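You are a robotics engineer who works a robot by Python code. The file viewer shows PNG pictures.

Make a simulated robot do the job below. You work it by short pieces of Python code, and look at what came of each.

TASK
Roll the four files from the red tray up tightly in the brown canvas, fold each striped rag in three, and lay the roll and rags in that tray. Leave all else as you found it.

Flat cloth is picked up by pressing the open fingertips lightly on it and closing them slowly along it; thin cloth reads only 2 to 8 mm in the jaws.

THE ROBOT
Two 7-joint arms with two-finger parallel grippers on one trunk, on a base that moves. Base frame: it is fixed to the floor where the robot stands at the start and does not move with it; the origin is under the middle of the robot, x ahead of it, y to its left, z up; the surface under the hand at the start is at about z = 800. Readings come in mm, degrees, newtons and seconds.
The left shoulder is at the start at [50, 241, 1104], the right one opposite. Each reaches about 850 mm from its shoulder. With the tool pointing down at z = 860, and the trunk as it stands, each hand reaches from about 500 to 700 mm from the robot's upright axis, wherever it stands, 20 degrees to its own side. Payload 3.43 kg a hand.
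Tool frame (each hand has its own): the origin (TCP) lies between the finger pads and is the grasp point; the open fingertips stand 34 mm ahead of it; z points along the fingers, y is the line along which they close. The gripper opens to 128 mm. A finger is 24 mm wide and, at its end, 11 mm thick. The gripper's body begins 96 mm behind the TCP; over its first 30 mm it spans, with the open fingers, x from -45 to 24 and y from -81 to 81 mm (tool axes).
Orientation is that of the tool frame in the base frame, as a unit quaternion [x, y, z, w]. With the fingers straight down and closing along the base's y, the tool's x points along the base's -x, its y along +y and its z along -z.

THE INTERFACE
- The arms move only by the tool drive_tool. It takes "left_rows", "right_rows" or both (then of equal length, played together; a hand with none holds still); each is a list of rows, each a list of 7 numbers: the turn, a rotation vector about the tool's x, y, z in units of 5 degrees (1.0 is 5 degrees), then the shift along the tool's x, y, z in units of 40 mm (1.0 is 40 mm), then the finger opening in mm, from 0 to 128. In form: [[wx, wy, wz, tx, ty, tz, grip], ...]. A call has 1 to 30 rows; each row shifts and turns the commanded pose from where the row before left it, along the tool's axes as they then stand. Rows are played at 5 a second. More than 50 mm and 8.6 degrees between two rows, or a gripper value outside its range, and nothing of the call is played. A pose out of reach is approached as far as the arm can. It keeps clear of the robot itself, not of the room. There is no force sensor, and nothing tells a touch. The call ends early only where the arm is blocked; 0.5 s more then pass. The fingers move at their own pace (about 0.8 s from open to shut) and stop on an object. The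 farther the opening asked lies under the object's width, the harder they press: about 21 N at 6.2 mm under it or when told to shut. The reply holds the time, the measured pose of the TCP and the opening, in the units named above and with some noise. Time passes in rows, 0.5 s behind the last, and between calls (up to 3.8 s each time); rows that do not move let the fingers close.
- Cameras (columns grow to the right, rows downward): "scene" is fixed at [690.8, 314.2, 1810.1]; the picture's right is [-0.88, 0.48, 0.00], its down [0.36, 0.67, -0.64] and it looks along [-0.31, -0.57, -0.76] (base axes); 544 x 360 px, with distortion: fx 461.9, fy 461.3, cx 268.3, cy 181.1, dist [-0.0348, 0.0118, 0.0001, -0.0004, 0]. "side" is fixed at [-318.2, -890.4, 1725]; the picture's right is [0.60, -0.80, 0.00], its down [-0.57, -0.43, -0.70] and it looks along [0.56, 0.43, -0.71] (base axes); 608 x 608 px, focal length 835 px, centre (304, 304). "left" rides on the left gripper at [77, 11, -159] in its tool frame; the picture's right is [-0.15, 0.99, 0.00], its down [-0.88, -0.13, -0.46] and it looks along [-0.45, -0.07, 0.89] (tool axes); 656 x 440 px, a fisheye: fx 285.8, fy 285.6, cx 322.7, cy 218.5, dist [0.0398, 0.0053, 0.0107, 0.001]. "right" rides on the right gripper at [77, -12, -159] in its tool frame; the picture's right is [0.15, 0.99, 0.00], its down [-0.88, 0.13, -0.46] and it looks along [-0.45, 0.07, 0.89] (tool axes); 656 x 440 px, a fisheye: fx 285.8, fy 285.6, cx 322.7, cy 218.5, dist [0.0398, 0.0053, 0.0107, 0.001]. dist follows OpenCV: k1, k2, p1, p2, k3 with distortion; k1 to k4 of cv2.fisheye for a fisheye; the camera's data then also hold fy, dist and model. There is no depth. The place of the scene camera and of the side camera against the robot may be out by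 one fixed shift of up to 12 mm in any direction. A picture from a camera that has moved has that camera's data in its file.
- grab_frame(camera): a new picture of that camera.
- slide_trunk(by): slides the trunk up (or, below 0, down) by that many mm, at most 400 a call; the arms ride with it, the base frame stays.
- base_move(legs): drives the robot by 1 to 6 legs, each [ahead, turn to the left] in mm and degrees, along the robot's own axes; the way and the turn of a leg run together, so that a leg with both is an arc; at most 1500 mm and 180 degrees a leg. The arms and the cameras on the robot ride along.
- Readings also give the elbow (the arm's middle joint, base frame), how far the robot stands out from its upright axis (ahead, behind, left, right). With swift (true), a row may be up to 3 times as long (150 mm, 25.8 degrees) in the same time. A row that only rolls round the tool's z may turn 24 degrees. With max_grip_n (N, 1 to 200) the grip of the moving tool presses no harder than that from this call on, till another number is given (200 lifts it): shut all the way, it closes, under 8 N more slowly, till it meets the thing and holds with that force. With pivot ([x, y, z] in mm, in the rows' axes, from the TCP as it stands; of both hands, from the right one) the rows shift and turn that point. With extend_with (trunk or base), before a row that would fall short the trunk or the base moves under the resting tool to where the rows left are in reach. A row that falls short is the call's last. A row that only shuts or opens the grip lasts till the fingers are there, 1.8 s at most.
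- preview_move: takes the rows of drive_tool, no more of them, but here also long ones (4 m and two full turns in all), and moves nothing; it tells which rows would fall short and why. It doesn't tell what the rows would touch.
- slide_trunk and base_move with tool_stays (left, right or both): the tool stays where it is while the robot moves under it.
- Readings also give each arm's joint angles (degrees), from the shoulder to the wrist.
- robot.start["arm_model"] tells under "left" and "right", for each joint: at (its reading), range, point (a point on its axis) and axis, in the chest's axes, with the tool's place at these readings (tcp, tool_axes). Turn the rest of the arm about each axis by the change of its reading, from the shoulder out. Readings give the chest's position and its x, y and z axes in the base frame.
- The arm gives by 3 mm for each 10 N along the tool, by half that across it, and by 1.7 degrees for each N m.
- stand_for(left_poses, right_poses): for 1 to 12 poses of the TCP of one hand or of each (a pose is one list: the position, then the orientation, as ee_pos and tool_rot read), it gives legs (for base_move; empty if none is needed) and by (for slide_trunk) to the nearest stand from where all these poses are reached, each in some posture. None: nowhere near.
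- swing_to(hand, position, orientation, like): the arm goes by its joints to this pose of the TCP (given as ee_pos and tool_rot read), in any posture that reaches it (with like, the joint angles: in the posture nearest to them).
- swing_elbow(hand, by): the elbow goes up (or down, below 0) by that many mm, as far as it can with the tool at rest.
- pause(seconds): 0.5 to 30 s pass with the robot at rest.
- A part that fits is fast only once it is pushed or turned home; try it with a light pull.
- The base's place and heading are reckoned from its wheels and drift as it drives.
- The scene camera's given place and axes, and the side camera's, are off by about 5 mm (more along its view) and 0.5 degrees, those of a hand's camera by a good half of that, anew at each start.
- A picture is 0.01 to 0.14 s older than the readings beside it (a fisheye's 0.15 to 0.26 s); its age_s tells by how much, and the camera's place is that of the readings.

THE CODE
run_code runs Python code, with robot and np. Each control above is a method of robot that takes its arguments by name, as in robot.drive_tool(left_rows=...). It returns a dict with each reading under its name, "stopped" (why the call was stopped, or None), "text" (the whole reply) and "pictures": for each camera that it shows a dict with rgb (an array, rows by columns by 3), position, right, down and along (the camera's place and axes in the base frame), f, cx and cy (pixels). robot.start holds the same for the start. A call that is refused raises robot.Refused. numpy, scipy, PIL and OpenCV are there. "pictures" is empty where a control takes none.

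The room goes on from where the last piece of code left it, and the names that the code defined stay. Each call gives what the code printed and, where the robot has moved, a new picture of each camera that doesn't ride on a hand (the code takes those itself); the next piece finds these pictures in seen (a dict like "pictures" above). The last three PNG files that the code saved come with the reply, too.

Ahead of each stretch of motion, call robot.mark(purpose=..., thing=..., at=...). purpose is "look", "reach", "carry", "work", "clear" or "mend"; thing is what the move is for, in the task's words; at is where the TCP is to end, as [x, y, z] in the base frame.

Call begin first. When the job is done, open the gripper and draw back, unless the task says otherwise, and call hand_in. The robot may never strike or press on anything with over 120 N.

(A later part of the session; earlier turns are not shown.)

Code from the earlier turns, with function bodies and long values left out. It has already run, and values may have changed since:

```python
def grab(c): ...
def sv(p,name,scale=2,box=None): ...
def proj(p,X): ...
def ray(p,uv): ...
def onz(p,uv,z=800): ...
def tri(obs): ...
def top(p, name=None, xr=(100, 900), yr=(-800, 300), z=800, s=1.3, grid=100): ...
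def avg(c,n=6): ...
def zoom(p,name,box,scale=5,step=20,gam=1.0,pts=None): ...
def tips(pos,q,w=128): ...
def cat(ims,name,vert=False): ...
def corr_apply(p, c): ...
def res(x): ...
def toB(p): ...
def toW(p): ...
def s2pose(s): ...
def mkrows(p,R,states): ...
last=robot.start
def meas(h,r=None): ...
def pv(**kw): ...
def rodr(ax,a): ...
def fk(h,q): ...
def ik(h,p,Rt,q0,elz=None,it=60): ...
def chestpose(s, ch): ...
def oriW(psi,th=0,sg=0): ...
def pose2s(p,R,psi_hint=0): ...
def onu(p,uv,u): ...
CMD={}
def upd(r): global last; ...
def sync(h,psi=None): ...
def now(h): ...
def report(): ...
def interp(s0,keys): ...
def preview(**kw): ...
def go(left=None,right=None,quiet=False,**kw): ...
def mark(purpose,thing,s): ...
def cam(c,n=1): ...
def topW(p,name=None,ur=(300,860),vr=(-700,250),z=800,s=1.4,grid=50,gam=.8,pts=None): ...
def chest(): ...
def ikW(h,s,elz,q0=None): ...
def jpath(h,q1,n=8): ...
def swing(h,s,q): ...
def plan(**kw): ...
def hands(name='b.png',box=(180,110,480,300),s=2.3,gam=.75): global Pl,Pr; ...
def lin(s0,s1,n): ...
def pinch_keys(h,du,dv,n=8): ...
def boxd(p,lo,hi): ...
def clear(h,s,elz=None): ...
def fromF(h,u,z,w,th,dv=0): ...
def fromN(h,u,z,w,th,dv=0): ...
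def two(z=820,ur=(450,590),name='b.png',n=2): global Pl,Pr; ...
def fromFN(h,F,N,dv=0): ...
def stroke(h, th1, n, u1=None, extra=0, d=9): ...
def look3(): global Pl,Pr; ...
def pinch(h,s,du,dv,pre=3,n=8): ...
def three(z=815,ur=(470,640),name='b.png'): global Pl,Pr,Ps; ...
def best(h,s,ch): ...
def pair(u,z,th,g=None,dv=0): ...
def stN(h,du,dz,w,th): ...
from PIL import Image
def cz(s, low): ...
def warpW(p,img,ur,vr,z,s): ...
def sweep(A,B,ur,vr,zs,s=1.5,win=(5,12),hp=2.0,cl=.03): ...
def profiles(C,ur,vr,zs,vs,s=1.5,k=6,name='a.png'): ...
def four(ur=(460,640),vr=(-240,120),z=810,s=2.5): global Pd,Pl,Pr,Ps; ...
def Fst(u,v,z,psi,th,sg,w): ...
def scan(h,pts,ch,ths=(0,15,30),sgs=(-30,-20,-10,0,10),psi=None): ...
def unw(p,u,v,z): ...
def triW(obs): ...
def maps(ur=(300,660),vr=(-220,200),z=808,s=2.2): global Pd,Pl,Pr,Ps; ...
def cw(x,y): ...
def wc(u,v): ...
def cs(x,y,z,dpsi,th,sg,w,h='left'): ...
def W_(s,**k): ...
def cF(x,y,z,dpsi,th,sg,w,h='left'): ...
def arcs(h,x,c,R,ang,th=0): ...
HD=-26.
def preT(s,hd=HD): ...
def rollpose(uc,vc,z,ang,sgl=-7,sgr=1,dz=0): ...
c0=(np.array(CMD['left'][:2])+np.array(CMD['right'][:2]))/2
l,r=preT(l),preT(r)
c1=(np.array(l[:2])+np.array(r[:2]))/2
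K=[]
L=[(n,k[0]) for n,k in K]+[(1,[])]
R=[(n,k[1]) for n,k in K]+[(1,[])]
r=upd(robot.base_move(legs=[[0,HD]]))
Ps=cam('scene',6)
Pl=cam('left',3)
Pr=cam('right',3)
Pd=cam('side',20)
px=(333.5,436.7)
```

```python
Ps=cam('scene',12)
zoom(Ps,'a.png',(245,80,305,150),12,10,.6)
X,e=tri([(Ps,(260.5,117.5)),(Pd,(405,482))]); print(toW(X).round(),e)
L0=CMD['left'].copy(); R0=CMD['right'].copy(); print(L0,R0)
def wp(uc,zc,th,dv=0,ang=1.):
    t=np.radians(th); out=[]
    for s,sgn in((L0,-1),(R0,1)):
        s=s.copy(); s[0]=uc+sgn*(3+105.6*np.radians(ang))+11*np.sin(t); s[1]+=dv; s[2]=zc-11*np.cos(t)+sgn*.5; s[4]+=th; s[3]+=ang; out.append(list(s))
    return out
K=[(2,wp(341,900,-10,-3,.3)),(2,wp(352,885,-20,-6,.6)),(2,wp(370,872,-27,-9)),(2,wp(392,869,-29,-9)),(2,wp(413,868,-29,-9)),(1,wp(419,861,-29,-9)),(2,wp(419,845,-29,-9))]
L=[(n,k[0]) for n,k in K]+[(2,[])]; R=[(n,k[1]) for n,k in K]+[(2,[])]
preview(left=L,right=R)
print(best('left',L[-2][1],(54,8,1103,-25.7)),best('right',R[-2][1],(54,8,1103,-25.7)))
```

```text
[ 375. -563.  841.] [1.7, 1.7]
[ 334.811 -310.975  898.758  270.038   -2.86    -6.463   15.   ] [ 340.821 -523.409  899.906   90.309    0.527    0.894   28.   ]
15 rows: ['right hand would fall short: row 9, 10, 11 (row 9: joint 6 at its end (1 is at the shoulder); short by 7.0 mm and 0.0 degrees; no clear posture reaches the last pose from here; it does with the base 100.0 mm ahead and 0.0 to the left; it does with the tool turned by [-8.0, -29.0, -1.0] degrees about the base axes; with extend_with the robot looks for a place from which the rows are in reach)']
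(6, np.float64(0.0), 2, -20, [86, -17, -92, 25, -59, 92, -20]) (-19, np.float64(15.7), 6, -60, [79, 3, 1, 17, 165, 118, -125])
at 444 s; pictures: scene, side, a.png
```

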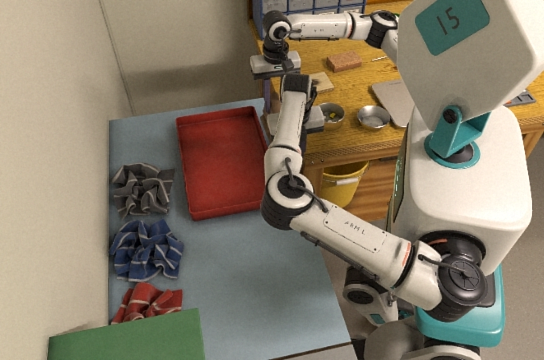

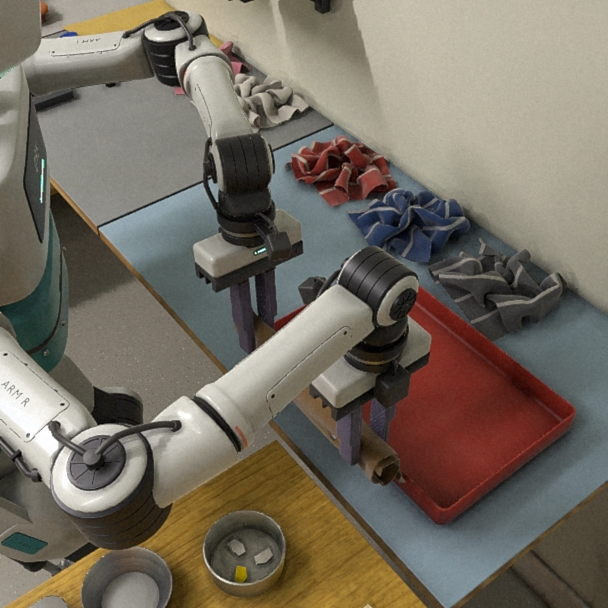

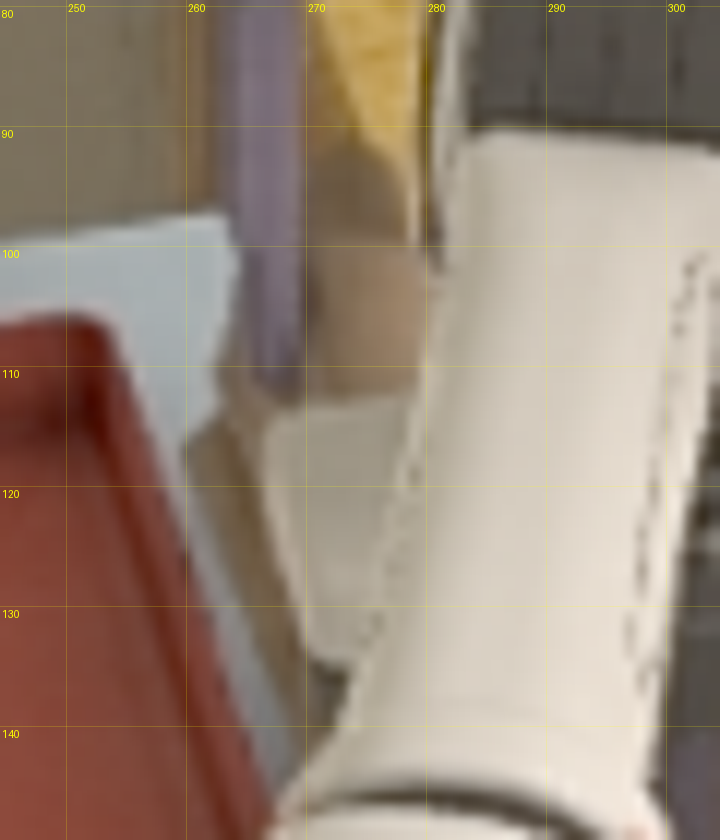

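```python
for T in (-20,-16):
    K=[(2,wp(342,898,T*.35,-3,.3)),(2,wp(352,884,T*.7,-6,.6)),(2,wp(370,872,T*.95,-9)),(2,wp(392,869,T,-9)),(2,wp(412,868,T,-9)),(1,wp(418,861,T,-9)),(2,wp(418,845,T,-9))]
    L=[(n,k[0]) for n,k in K]+[(2,[])]; R=[(n,k[1]) for n,k in K]+[(2,[])]
    preview(left=L,right=R)
    print(best('left',L[-2][1],(54,8,1103,-25.7)),best('right',R[-3][1],(54,8,1103,-25.7)))
```

```text
15 rows: ['every row is in reach']
(12, np.float64(0.0), 2, -20, [86, -11, -86, 43, -72, 88, -9]) (10, np.float64(0.0), 6, 20, [95, 20, -108, 31, -78, 105, -107])
15 rows: ['every row is in reach']
(13, np.float64(0.0), 2, -20, [86, -10, -85, 48, -77, 87, -5]) (16, np.float64(0.0), 3, 60, [104, 22, -131, 42, -57, 93, -105])
at 444 s; pictures: scene, side
```

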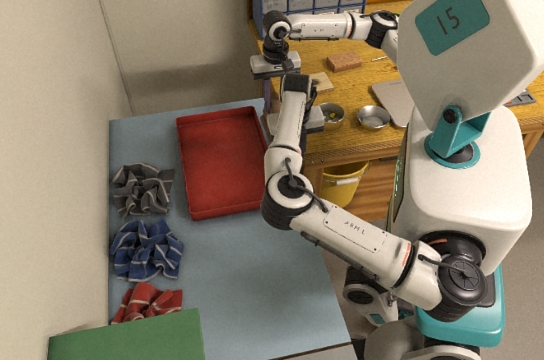

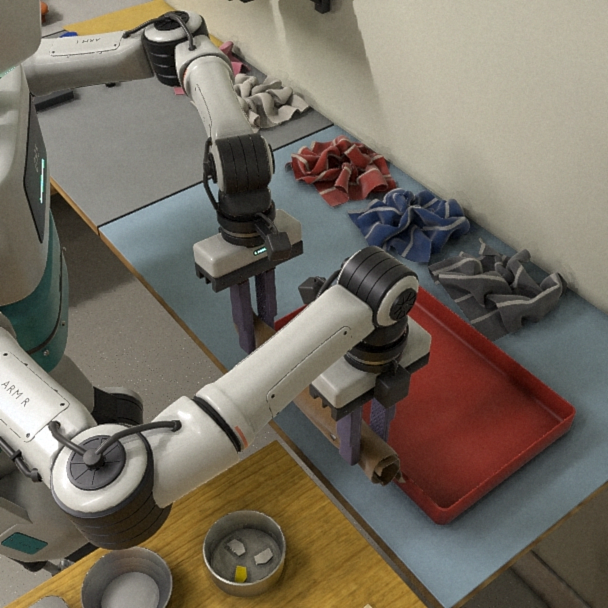

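```python
T=-18
K=[(2,wp(338,898,T*.35,-3,.3)),(2,wp(346,884,T*.7,-6,.6)),(2,wp(368,872,T*.95,-9)),(2,wp(391,869,T,-9)),(2,wp(411,868,T,-9))]
L=[(n,k[0]) for n,k in K]+[(1,[])]; R=[(n,k[1]) for n,k in K]+[(1,[])]
mark('carry','canvas roll into the red tray',wp(418,826,T,-9)[1])
go(left=L,right=R,max_grip_n=5)
def look_tray(z=841,ur=(330,520),vr=(-640,-220),s=2):
    global Ps,Pd,Pl,Pr
    Ps=cam('scene',8);Pd=cam('side',8);Pl=cam('left',4);Pr=cam('right',4)
    cat([topW(p,None,ur=ur,vr=vr,z=z,s=s,grid=20,gam=.6) for p in(Pl,Pr)],'b.png',False)
    cat([zoom(Ps,None,(165,85,305,235),6,0,.6),zoom(Pd,None,(250,280,500,530),3.6,0,.6)],'a.png')
look_tray()
```

```text
left now [ 402.  -319.8  857.4  271.   -20.7   -6.5   20.2] err [-0.8  0.2  0.4 -0.   0.2  0.   5.2] q [ 89 -10 -86  48 -72  88  -4] el [ 443.    6. 1098.]
right now [ 411.7 -531.4  858.    91.3  -17.9    1.2   28.6] err [-0.8  1.   0.  -0.  -0.4  0.3  0.6] q [  92   26  -94   41  -89  108 -102] el [ 203. -461. 1114.]
t 446.5 stopped None chest z 1103.1
at 447 s; pictures: scene, side, b.png, a.png
```

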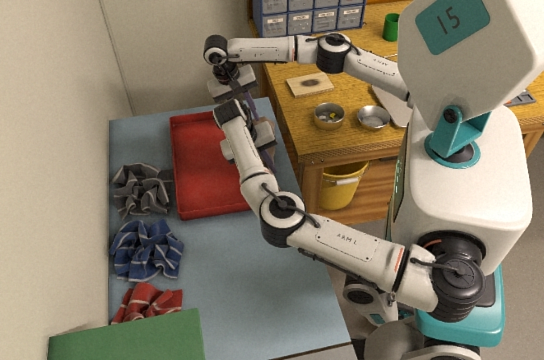

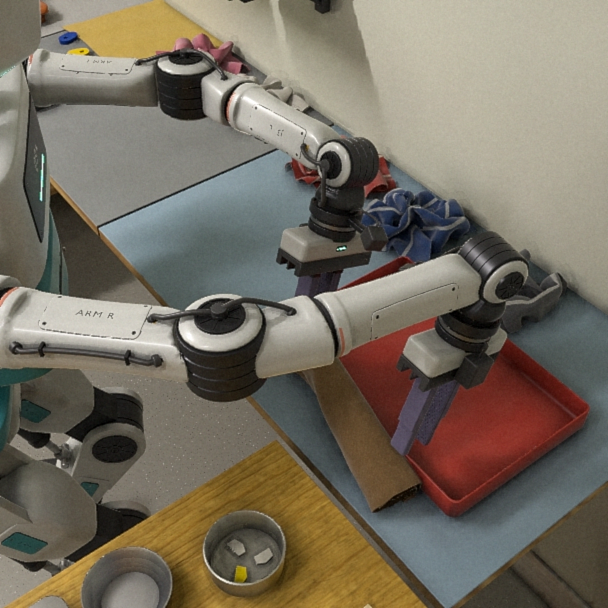

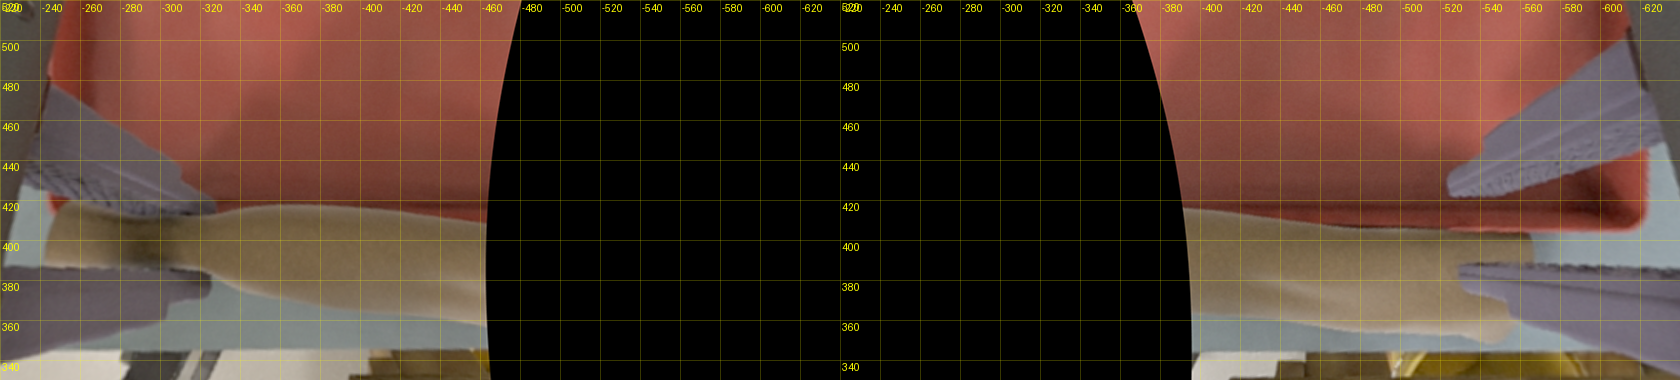

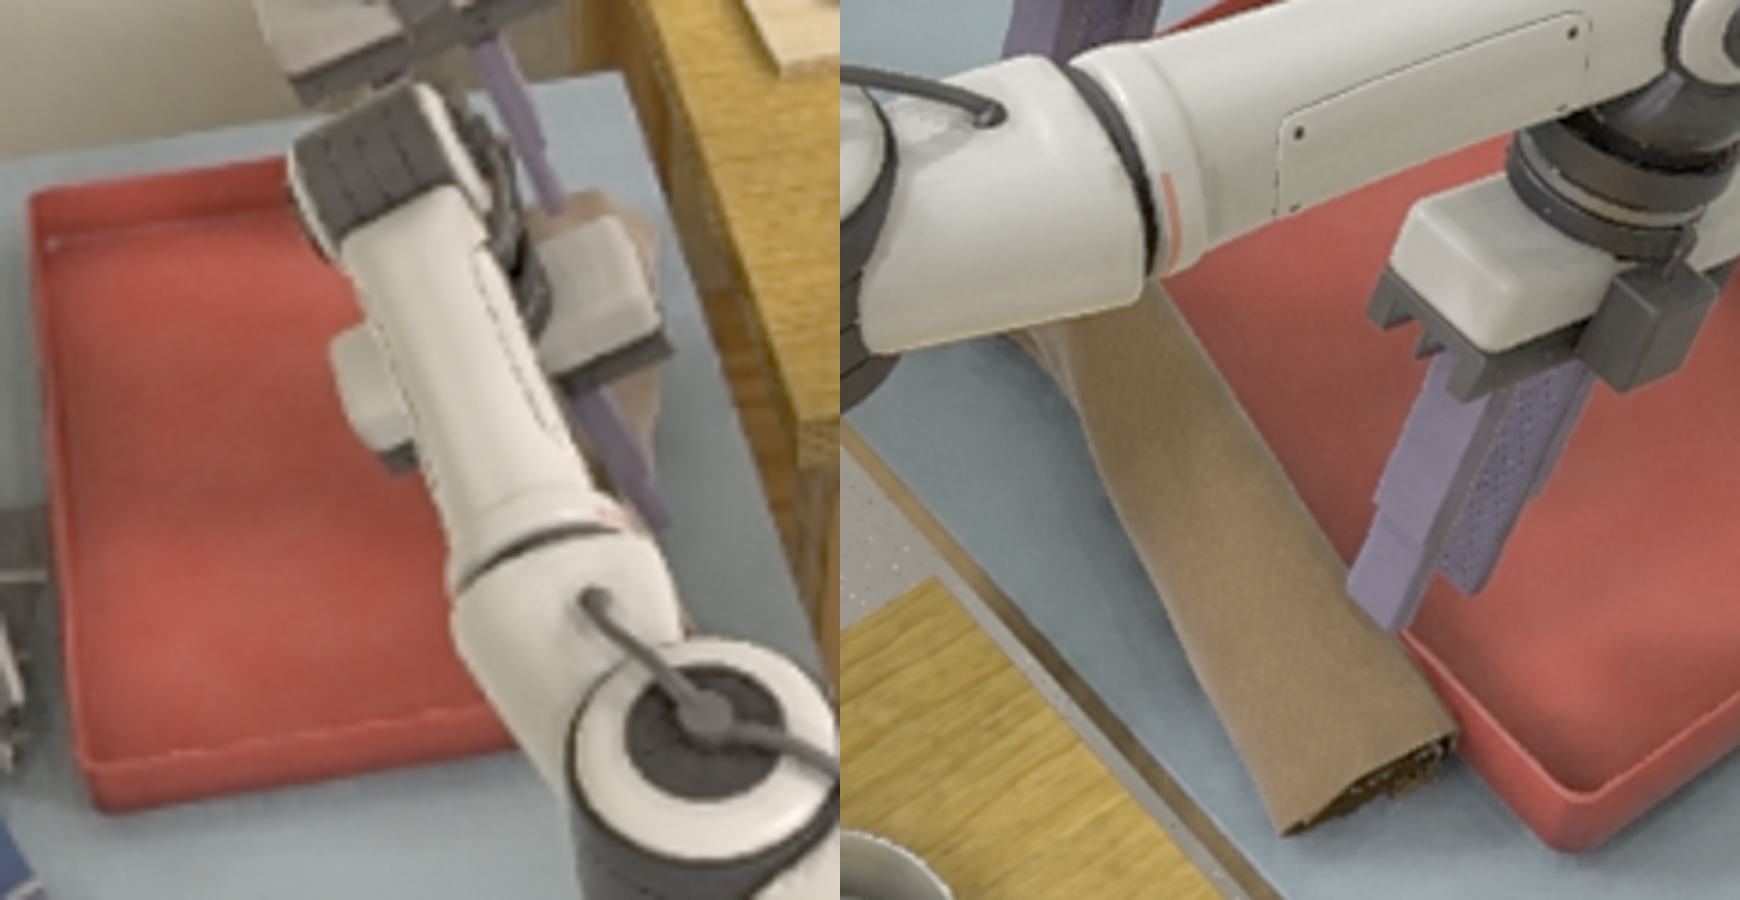

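```python
Ps=cam('scene',12);Pd=cam('side',16);Pl=cam('left',6);Pr=cam('right',6)
cat([topW(p,None,ur=(300,680),vr=(-660,-220),z=820,s=2,grid=20,gam=.6) for p in(Pl,Pr)],'b.png',False)
cat([zoom(Pd,None,(340,440,450,530),8,10,.55),zoom(Pr,None,(130,0,430,290),3,0,.6)],'a.png')
cat([Image.fromarray(np.uint8(Pl['rgb'])),Image.fromarray(np.uint8(Pr['rgb']))],'c.png',False)
for n,px in [('near-right rim',(453,500)),('far-right rim',(589,406))]: print(n,toW(onz(Pd,px,841)).round())
print('far-left rim',toW(onz(Ps,(178.5,212.5),841)).round(),'before',toW(onz(Ps,(188,212),841)).round())
```

```text
near-right rim [ 406. -617.  841.]
far-right rim [ 649. -623.  841.]
far-left rim [ 654. -250.  841.] before [ 630. -246.  841.]
at 447 s; pictures: b.png, a.png, c.png
```

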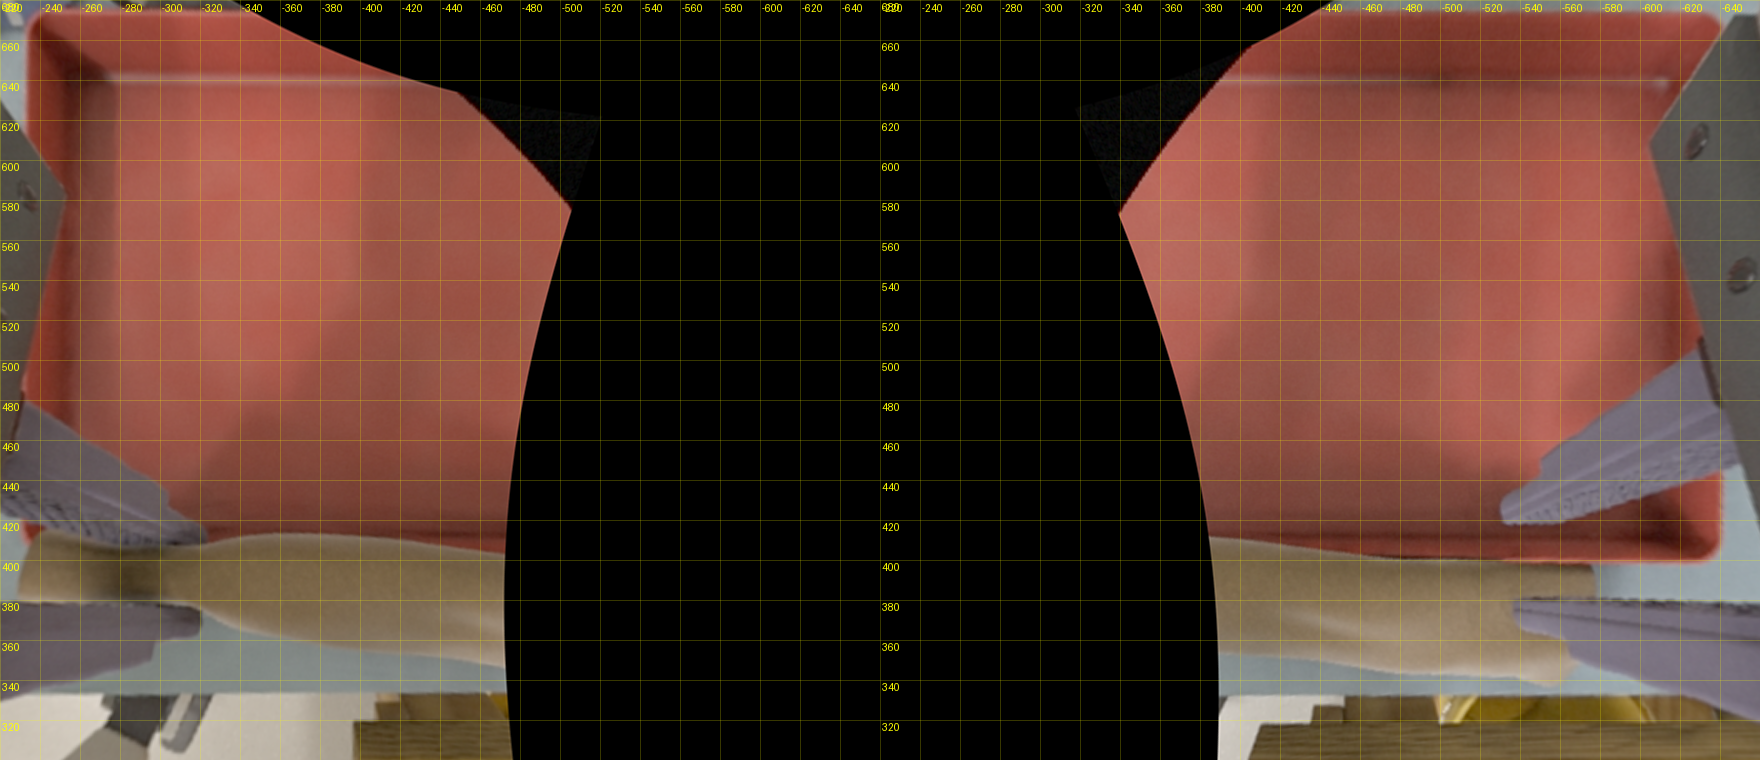

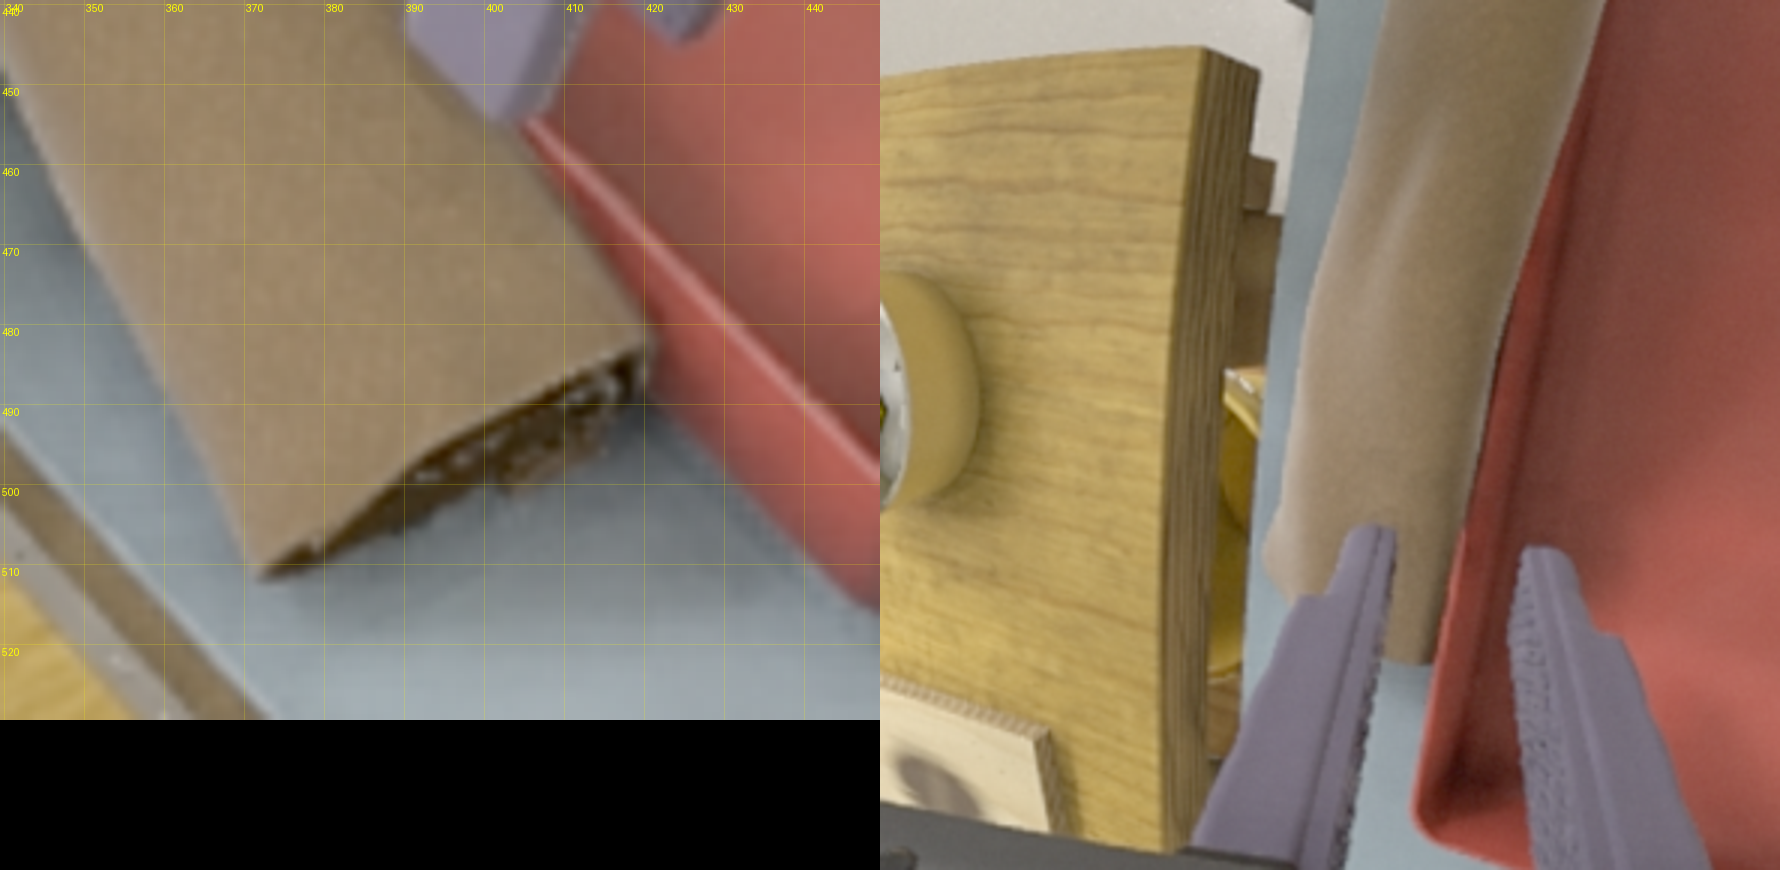

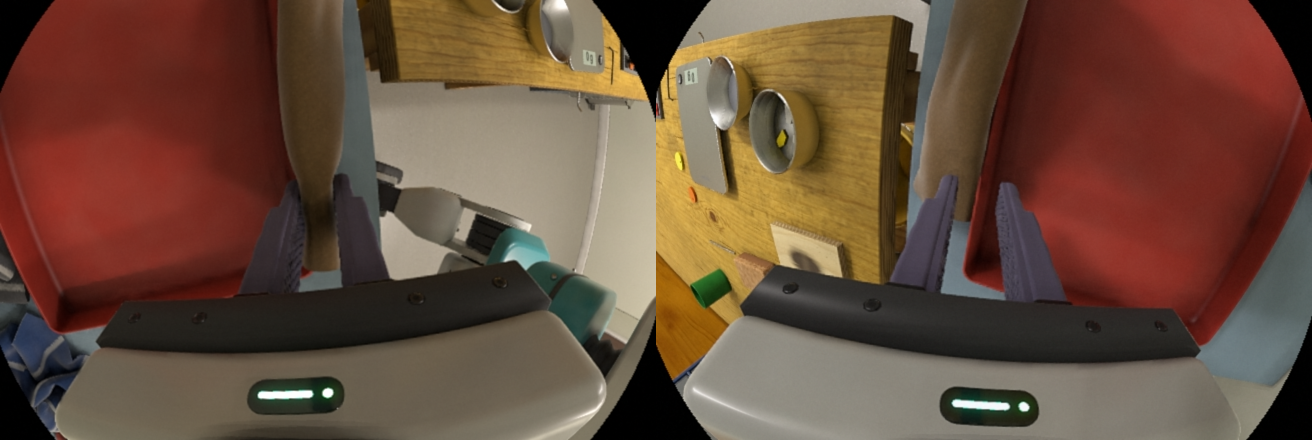

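```python
for n,a,b in [('near corner',(371.5,512),(130+(1300-880)/3,597/3)),('far corner',(421,482.5),(315,221))]:
    X,e=tri([(Pd,a),(Pr,b)]); print(n,toW(X).round(),e)
for px in [(371.5,512),(392,494),(421,482.5),(402,501),(419,490)]:
    print(px,[toW(onz(Pd,px,z)).round()[:2].tolist() for z in (802,812,822,832)])
ur=(320,440);vr=(-580,-330);zs=np.arange(795,900,1.)
C=sweep(Pl,Pr,ur,vr,zs); ims=profiles(C,ur,vr,zs,(-400,-430,-460),k=3,name='a.png')
C2=sweep(Pd,Pr,ur,vr,zs,win=(6,18),hp=2.5); profiles(C2,ur,vr,zs,(-460,-490,-520),k=3,name='b.png')
cat([Image.open('a.png'),Image.open('b.png')],'c.png',False)
```

```text
near corner [ 339. -564.  808.] [10.8, 10.8]
far corner [ 400. -570.  827.] [1.1, 1.1]
(371.5, 512) [[334.0, -554.0], [330.0, -558.0], [325.0, -562.0], [321.0, -567.0]]
(392, 494) [[371.0, -550.0], [367.0, -554.0], [362.0, -558.0], [357.0, -563.0]]
(421, 482.5) [[412.0, -559.0], [407.0, -564.0], [402.0, -568.0], [397.0, -572.0]]
(402, 501) [[375.0, -565.0], [370.0, -569.0], [365.0, -573.0], [361.0, -577.0]]
(419, 490) [[403.0, -566.0], [398.0, -570.0], [392.0, -574.0], [387.0, -578.0]]
at 447 s; pictures: a.png, b.png, c.png
```

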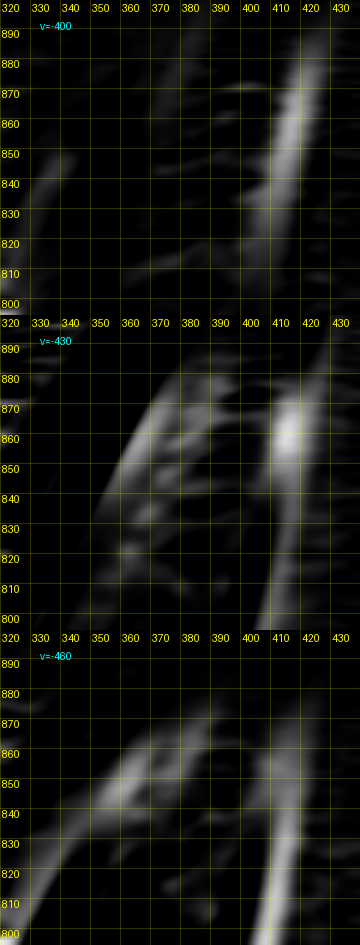

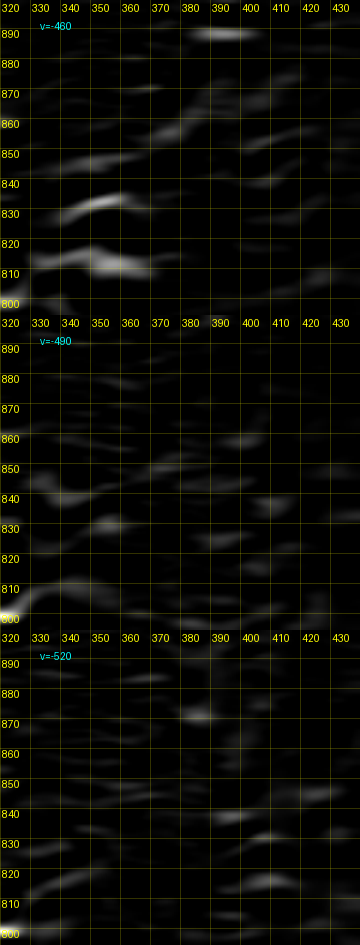

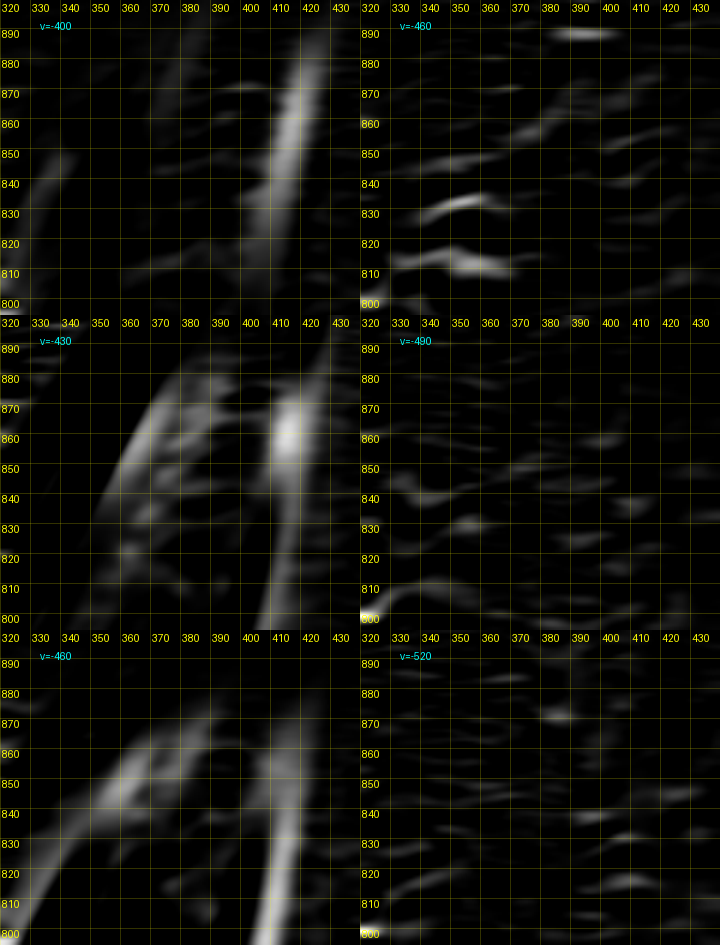

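```python
sR=[356,-526,828,90,0,3,62]
mark('mend','canvas roll, grip its right end anew',W_(sR,z=804))
R=[(2,[400,-530,868,91,-12,2,44]),(3,W_(sR,z=862)),(3,sR),(2,[])]
preview(right=R)
go(right=R,max_grip_n=5)
def look_end():
    global Ps,Pd,Pl,Pr
    Ps=cam('scene',8);Pd=cam('side',10);Pl=cam('left',4);Pr=cam('right',4)
    cat([zoom(Pd,None,(290,360,470,540),5,0,.55),zoom(Pr,None,(190,0,470,290),3,0,.6)],'a.png')
    cat([topW(p,None,ur=(300,460),vr=(-640,-240),z=820,s=2.1,grid=20,gam=.6) for p in(Pl,Pr)],'b.png',False)
look_end()
```

```text
10 rows: ['every row is in reach']
left now [ 402.1 -319.7  857.1  271.   -20.6   -6.5   20.4] err [-0.6  0.3  0.  -0.   0.3 -0.1  5.4] q [ 89 -10 -86  48 -72  88  -4] el [ 443.    6. 1099.]
right now [ 356.6 -525.1  829.6   90.1    0.4    3.2   62.2] err [0.6 0.9 1.6 0.1 0.4 0.2 0.2] q [ 88  57 -88  86 -88  90 -87] el [  54. -536. 1098.]
t 448.6 stopped None chest z 1103.2
at 449 s; pictures: scene, side, a.png, b.png
```

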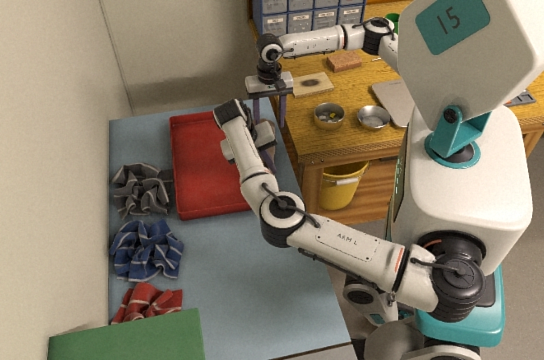

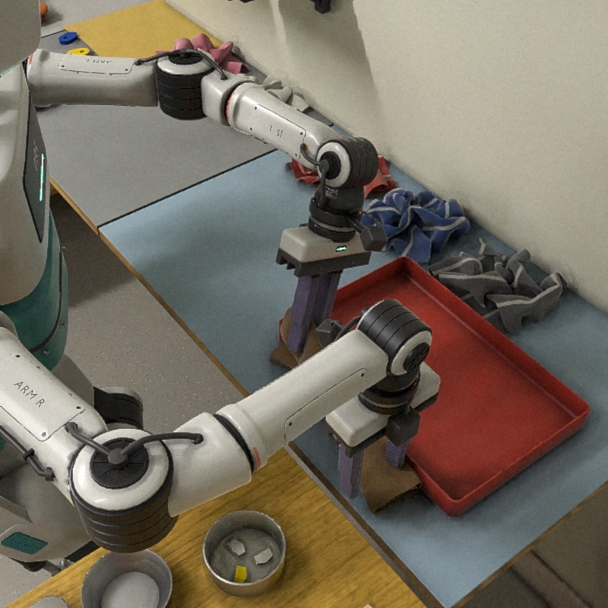

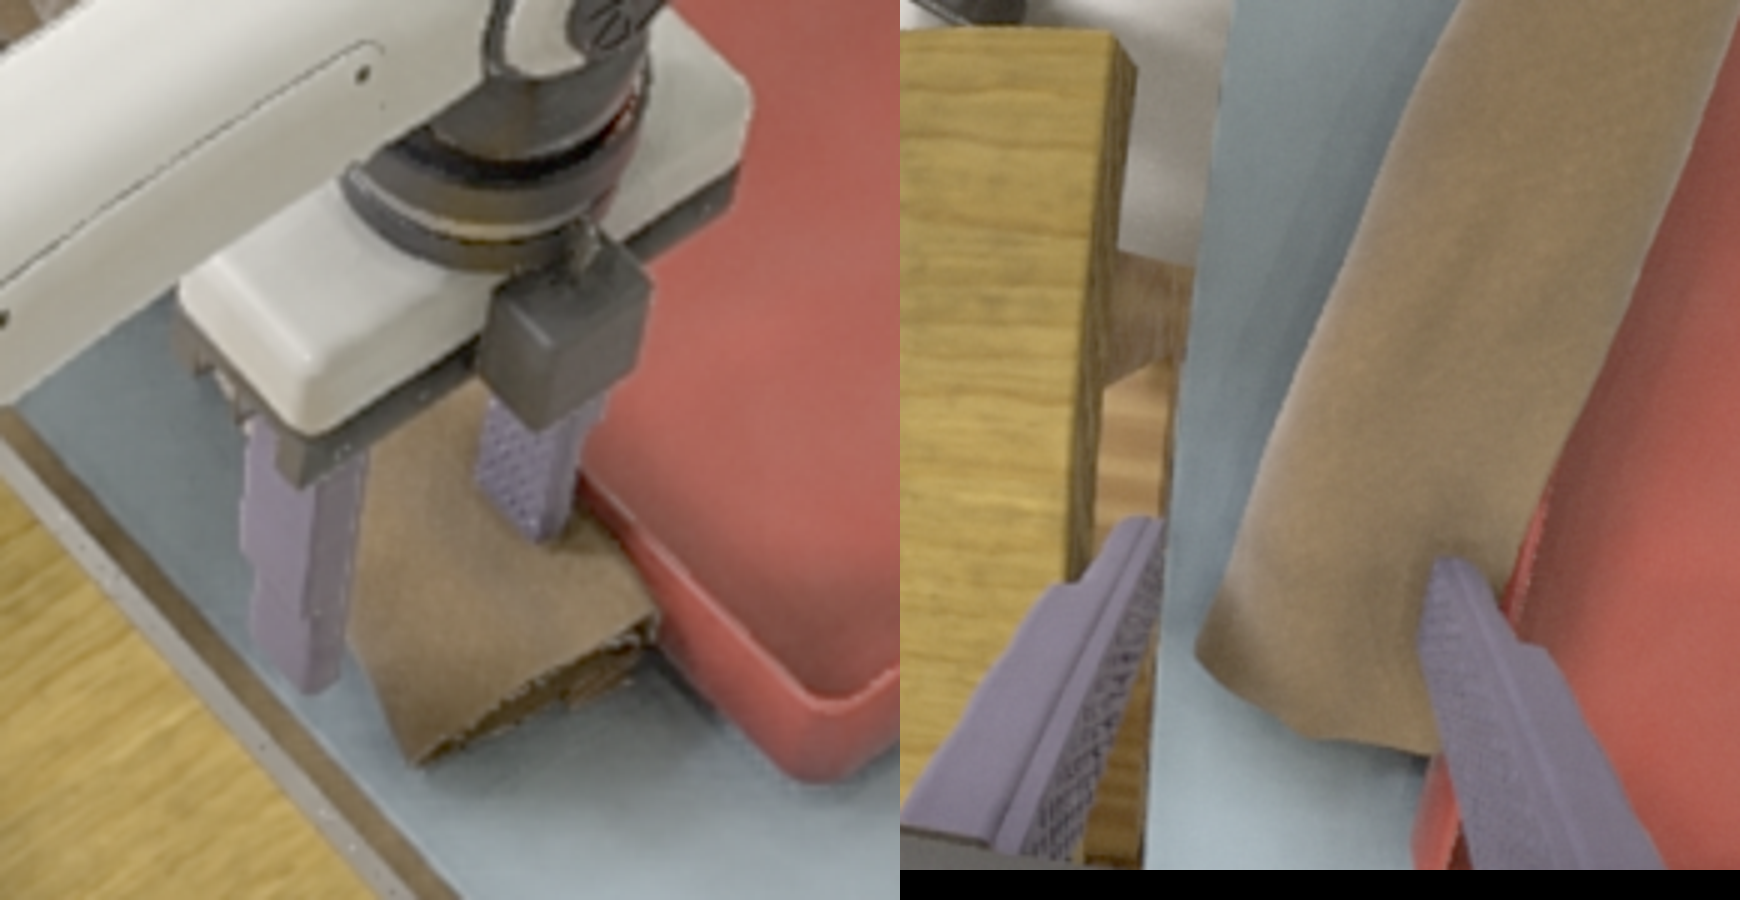

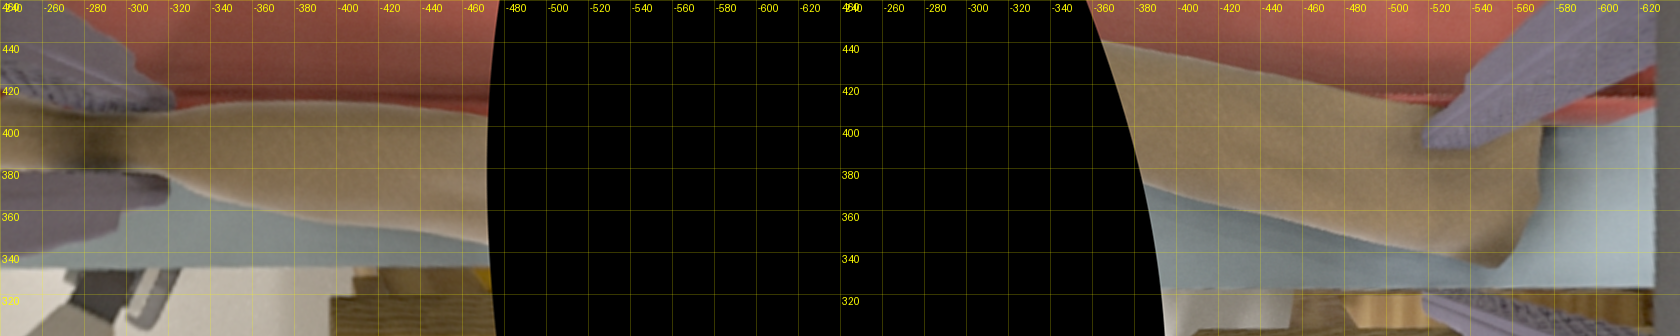

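```python
s1=[356,-526,833,90,0,3,62]; s2=[368,-526,832,90,1,3,84]
R=[(1,s1),(4,s2),(1,[]),(3,W_(s2,z=816)),(2,[])]
go(right=R)
look_end()
```

```text
left now [ 402.5 -319.7  857.1  271.1  -20.6   -6.4   19.8] err [-0.3  0.3  0.   0.1  0.3  0.1  4.8] q [ 89 -10 -86  48 -72  88  -4] el [ 443.    6. 1099.]
right now [ 367.7 -525.3  816.3   90.     0.9    3.1   83.6] err [-0.3  0.7  0.3  0.  -0.1  0.1 -0.4] q [ 86  55 -88  84 -89  88 -88] el [  62. -533. 1092.]
t 450.9 stopped None chest z 1103.1
at 451 s; pictures: scene, side, a.png, b.png
```

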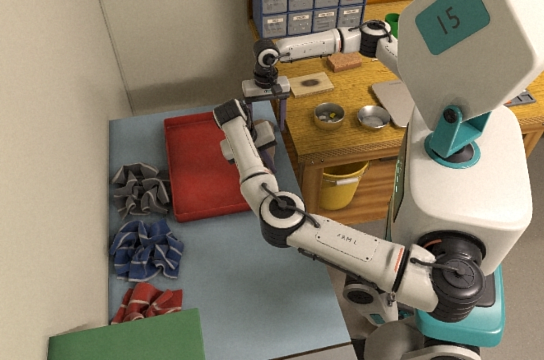

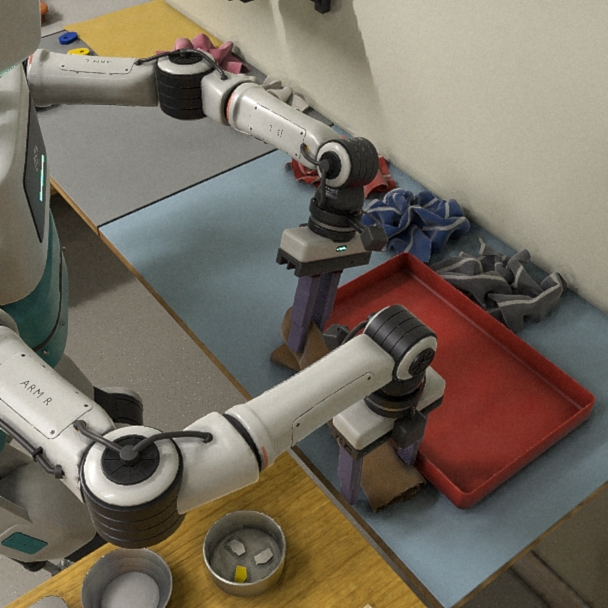

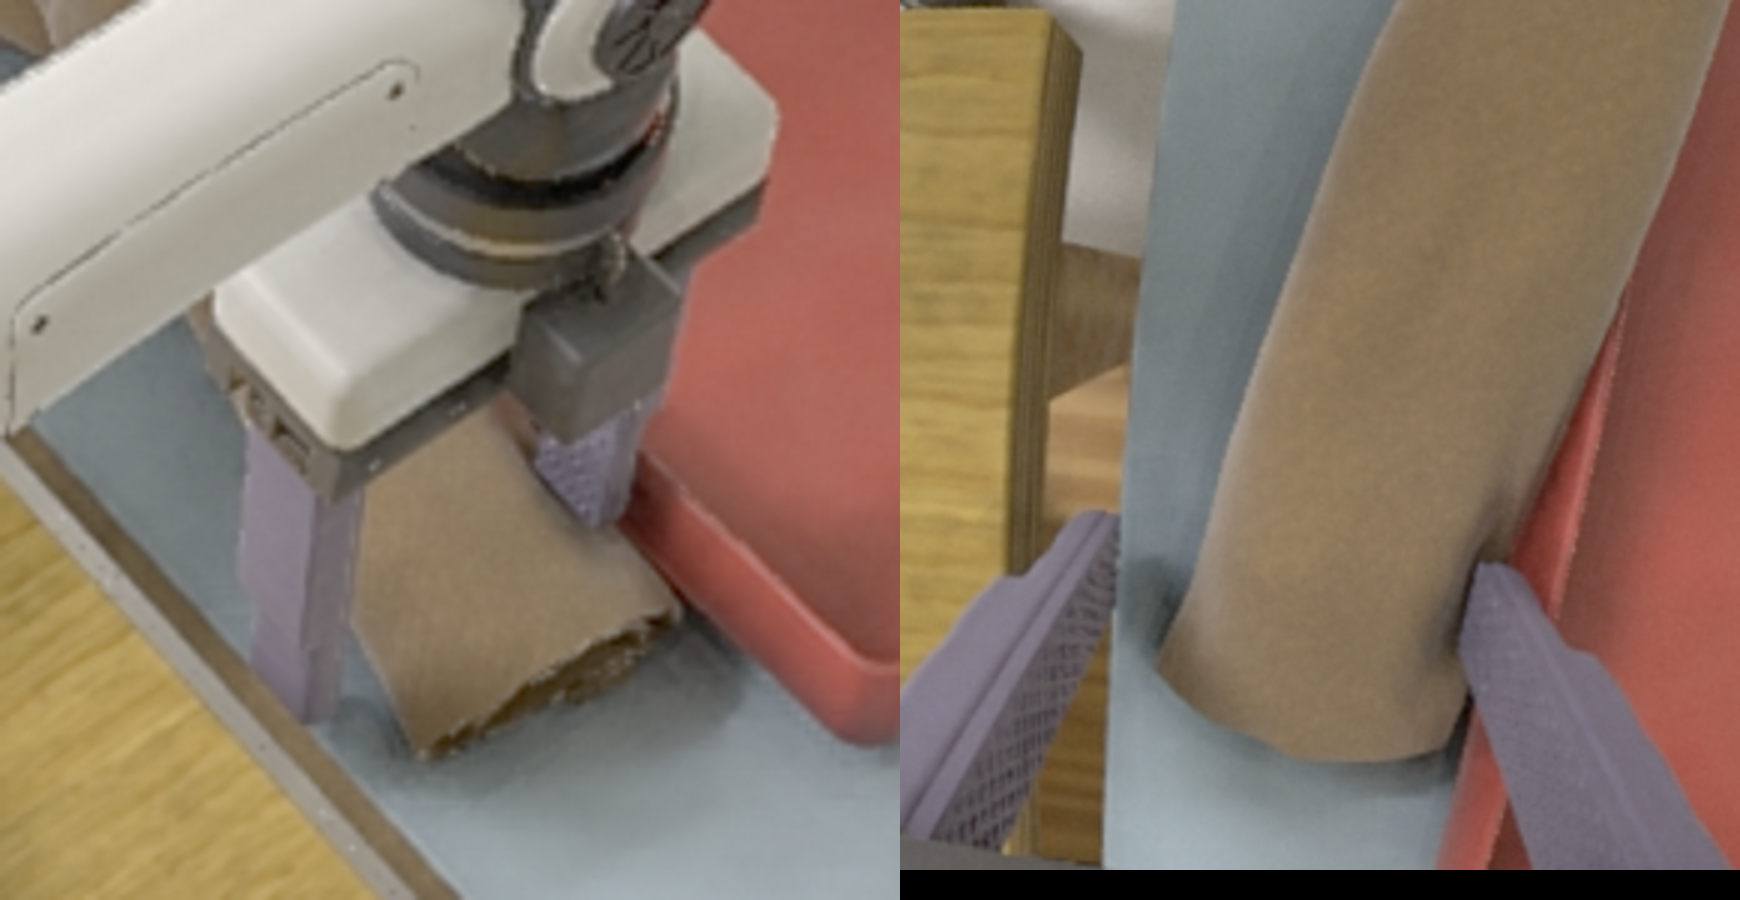

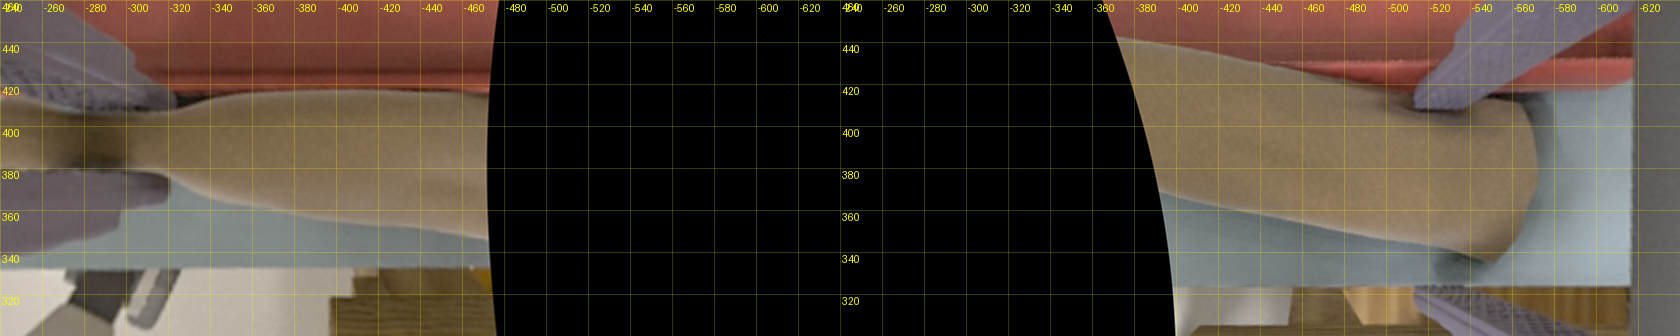

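```python
def FR(uf,zf,th,w,v=-526,sg=3): return Fst(uf,v,zf,90,th,sg,w)
R=[(3,FR(408,803.5,1,82)),(2,FR(406,803.5,0,72)),(3,FR(403,804.5,-5,54)),(3,FR(401,805.5,-9,38)),(1,W_(FR(401,805.5,-9,36),w=0)),(4,[])]
go(right=R,max_grip_n=6)
look_end()
```

```text
left now [ 402.5 -319.7  857.1  271.1  -20.6   -6.4   19.8] err [-0.3  0.3  0.   0.1  0.3  0.1  4.8] q [ 89 -10 -86  48 -72  88  -4] el [ 443.    6. 1099.]
right now [ 383.6 -525.9  808.5   90.    -9.     2.9   52.6] err [ 0.4  0.1  0.1 -0.  -0.  -0.1 52.6] q [ 87  43 -90  67 -88  96 -91] el [ 127. -512. 1091.]
t 454.6 stopped None chest z 1103.1
at 455 s; pictures: scene, side, a.png, b.png
```

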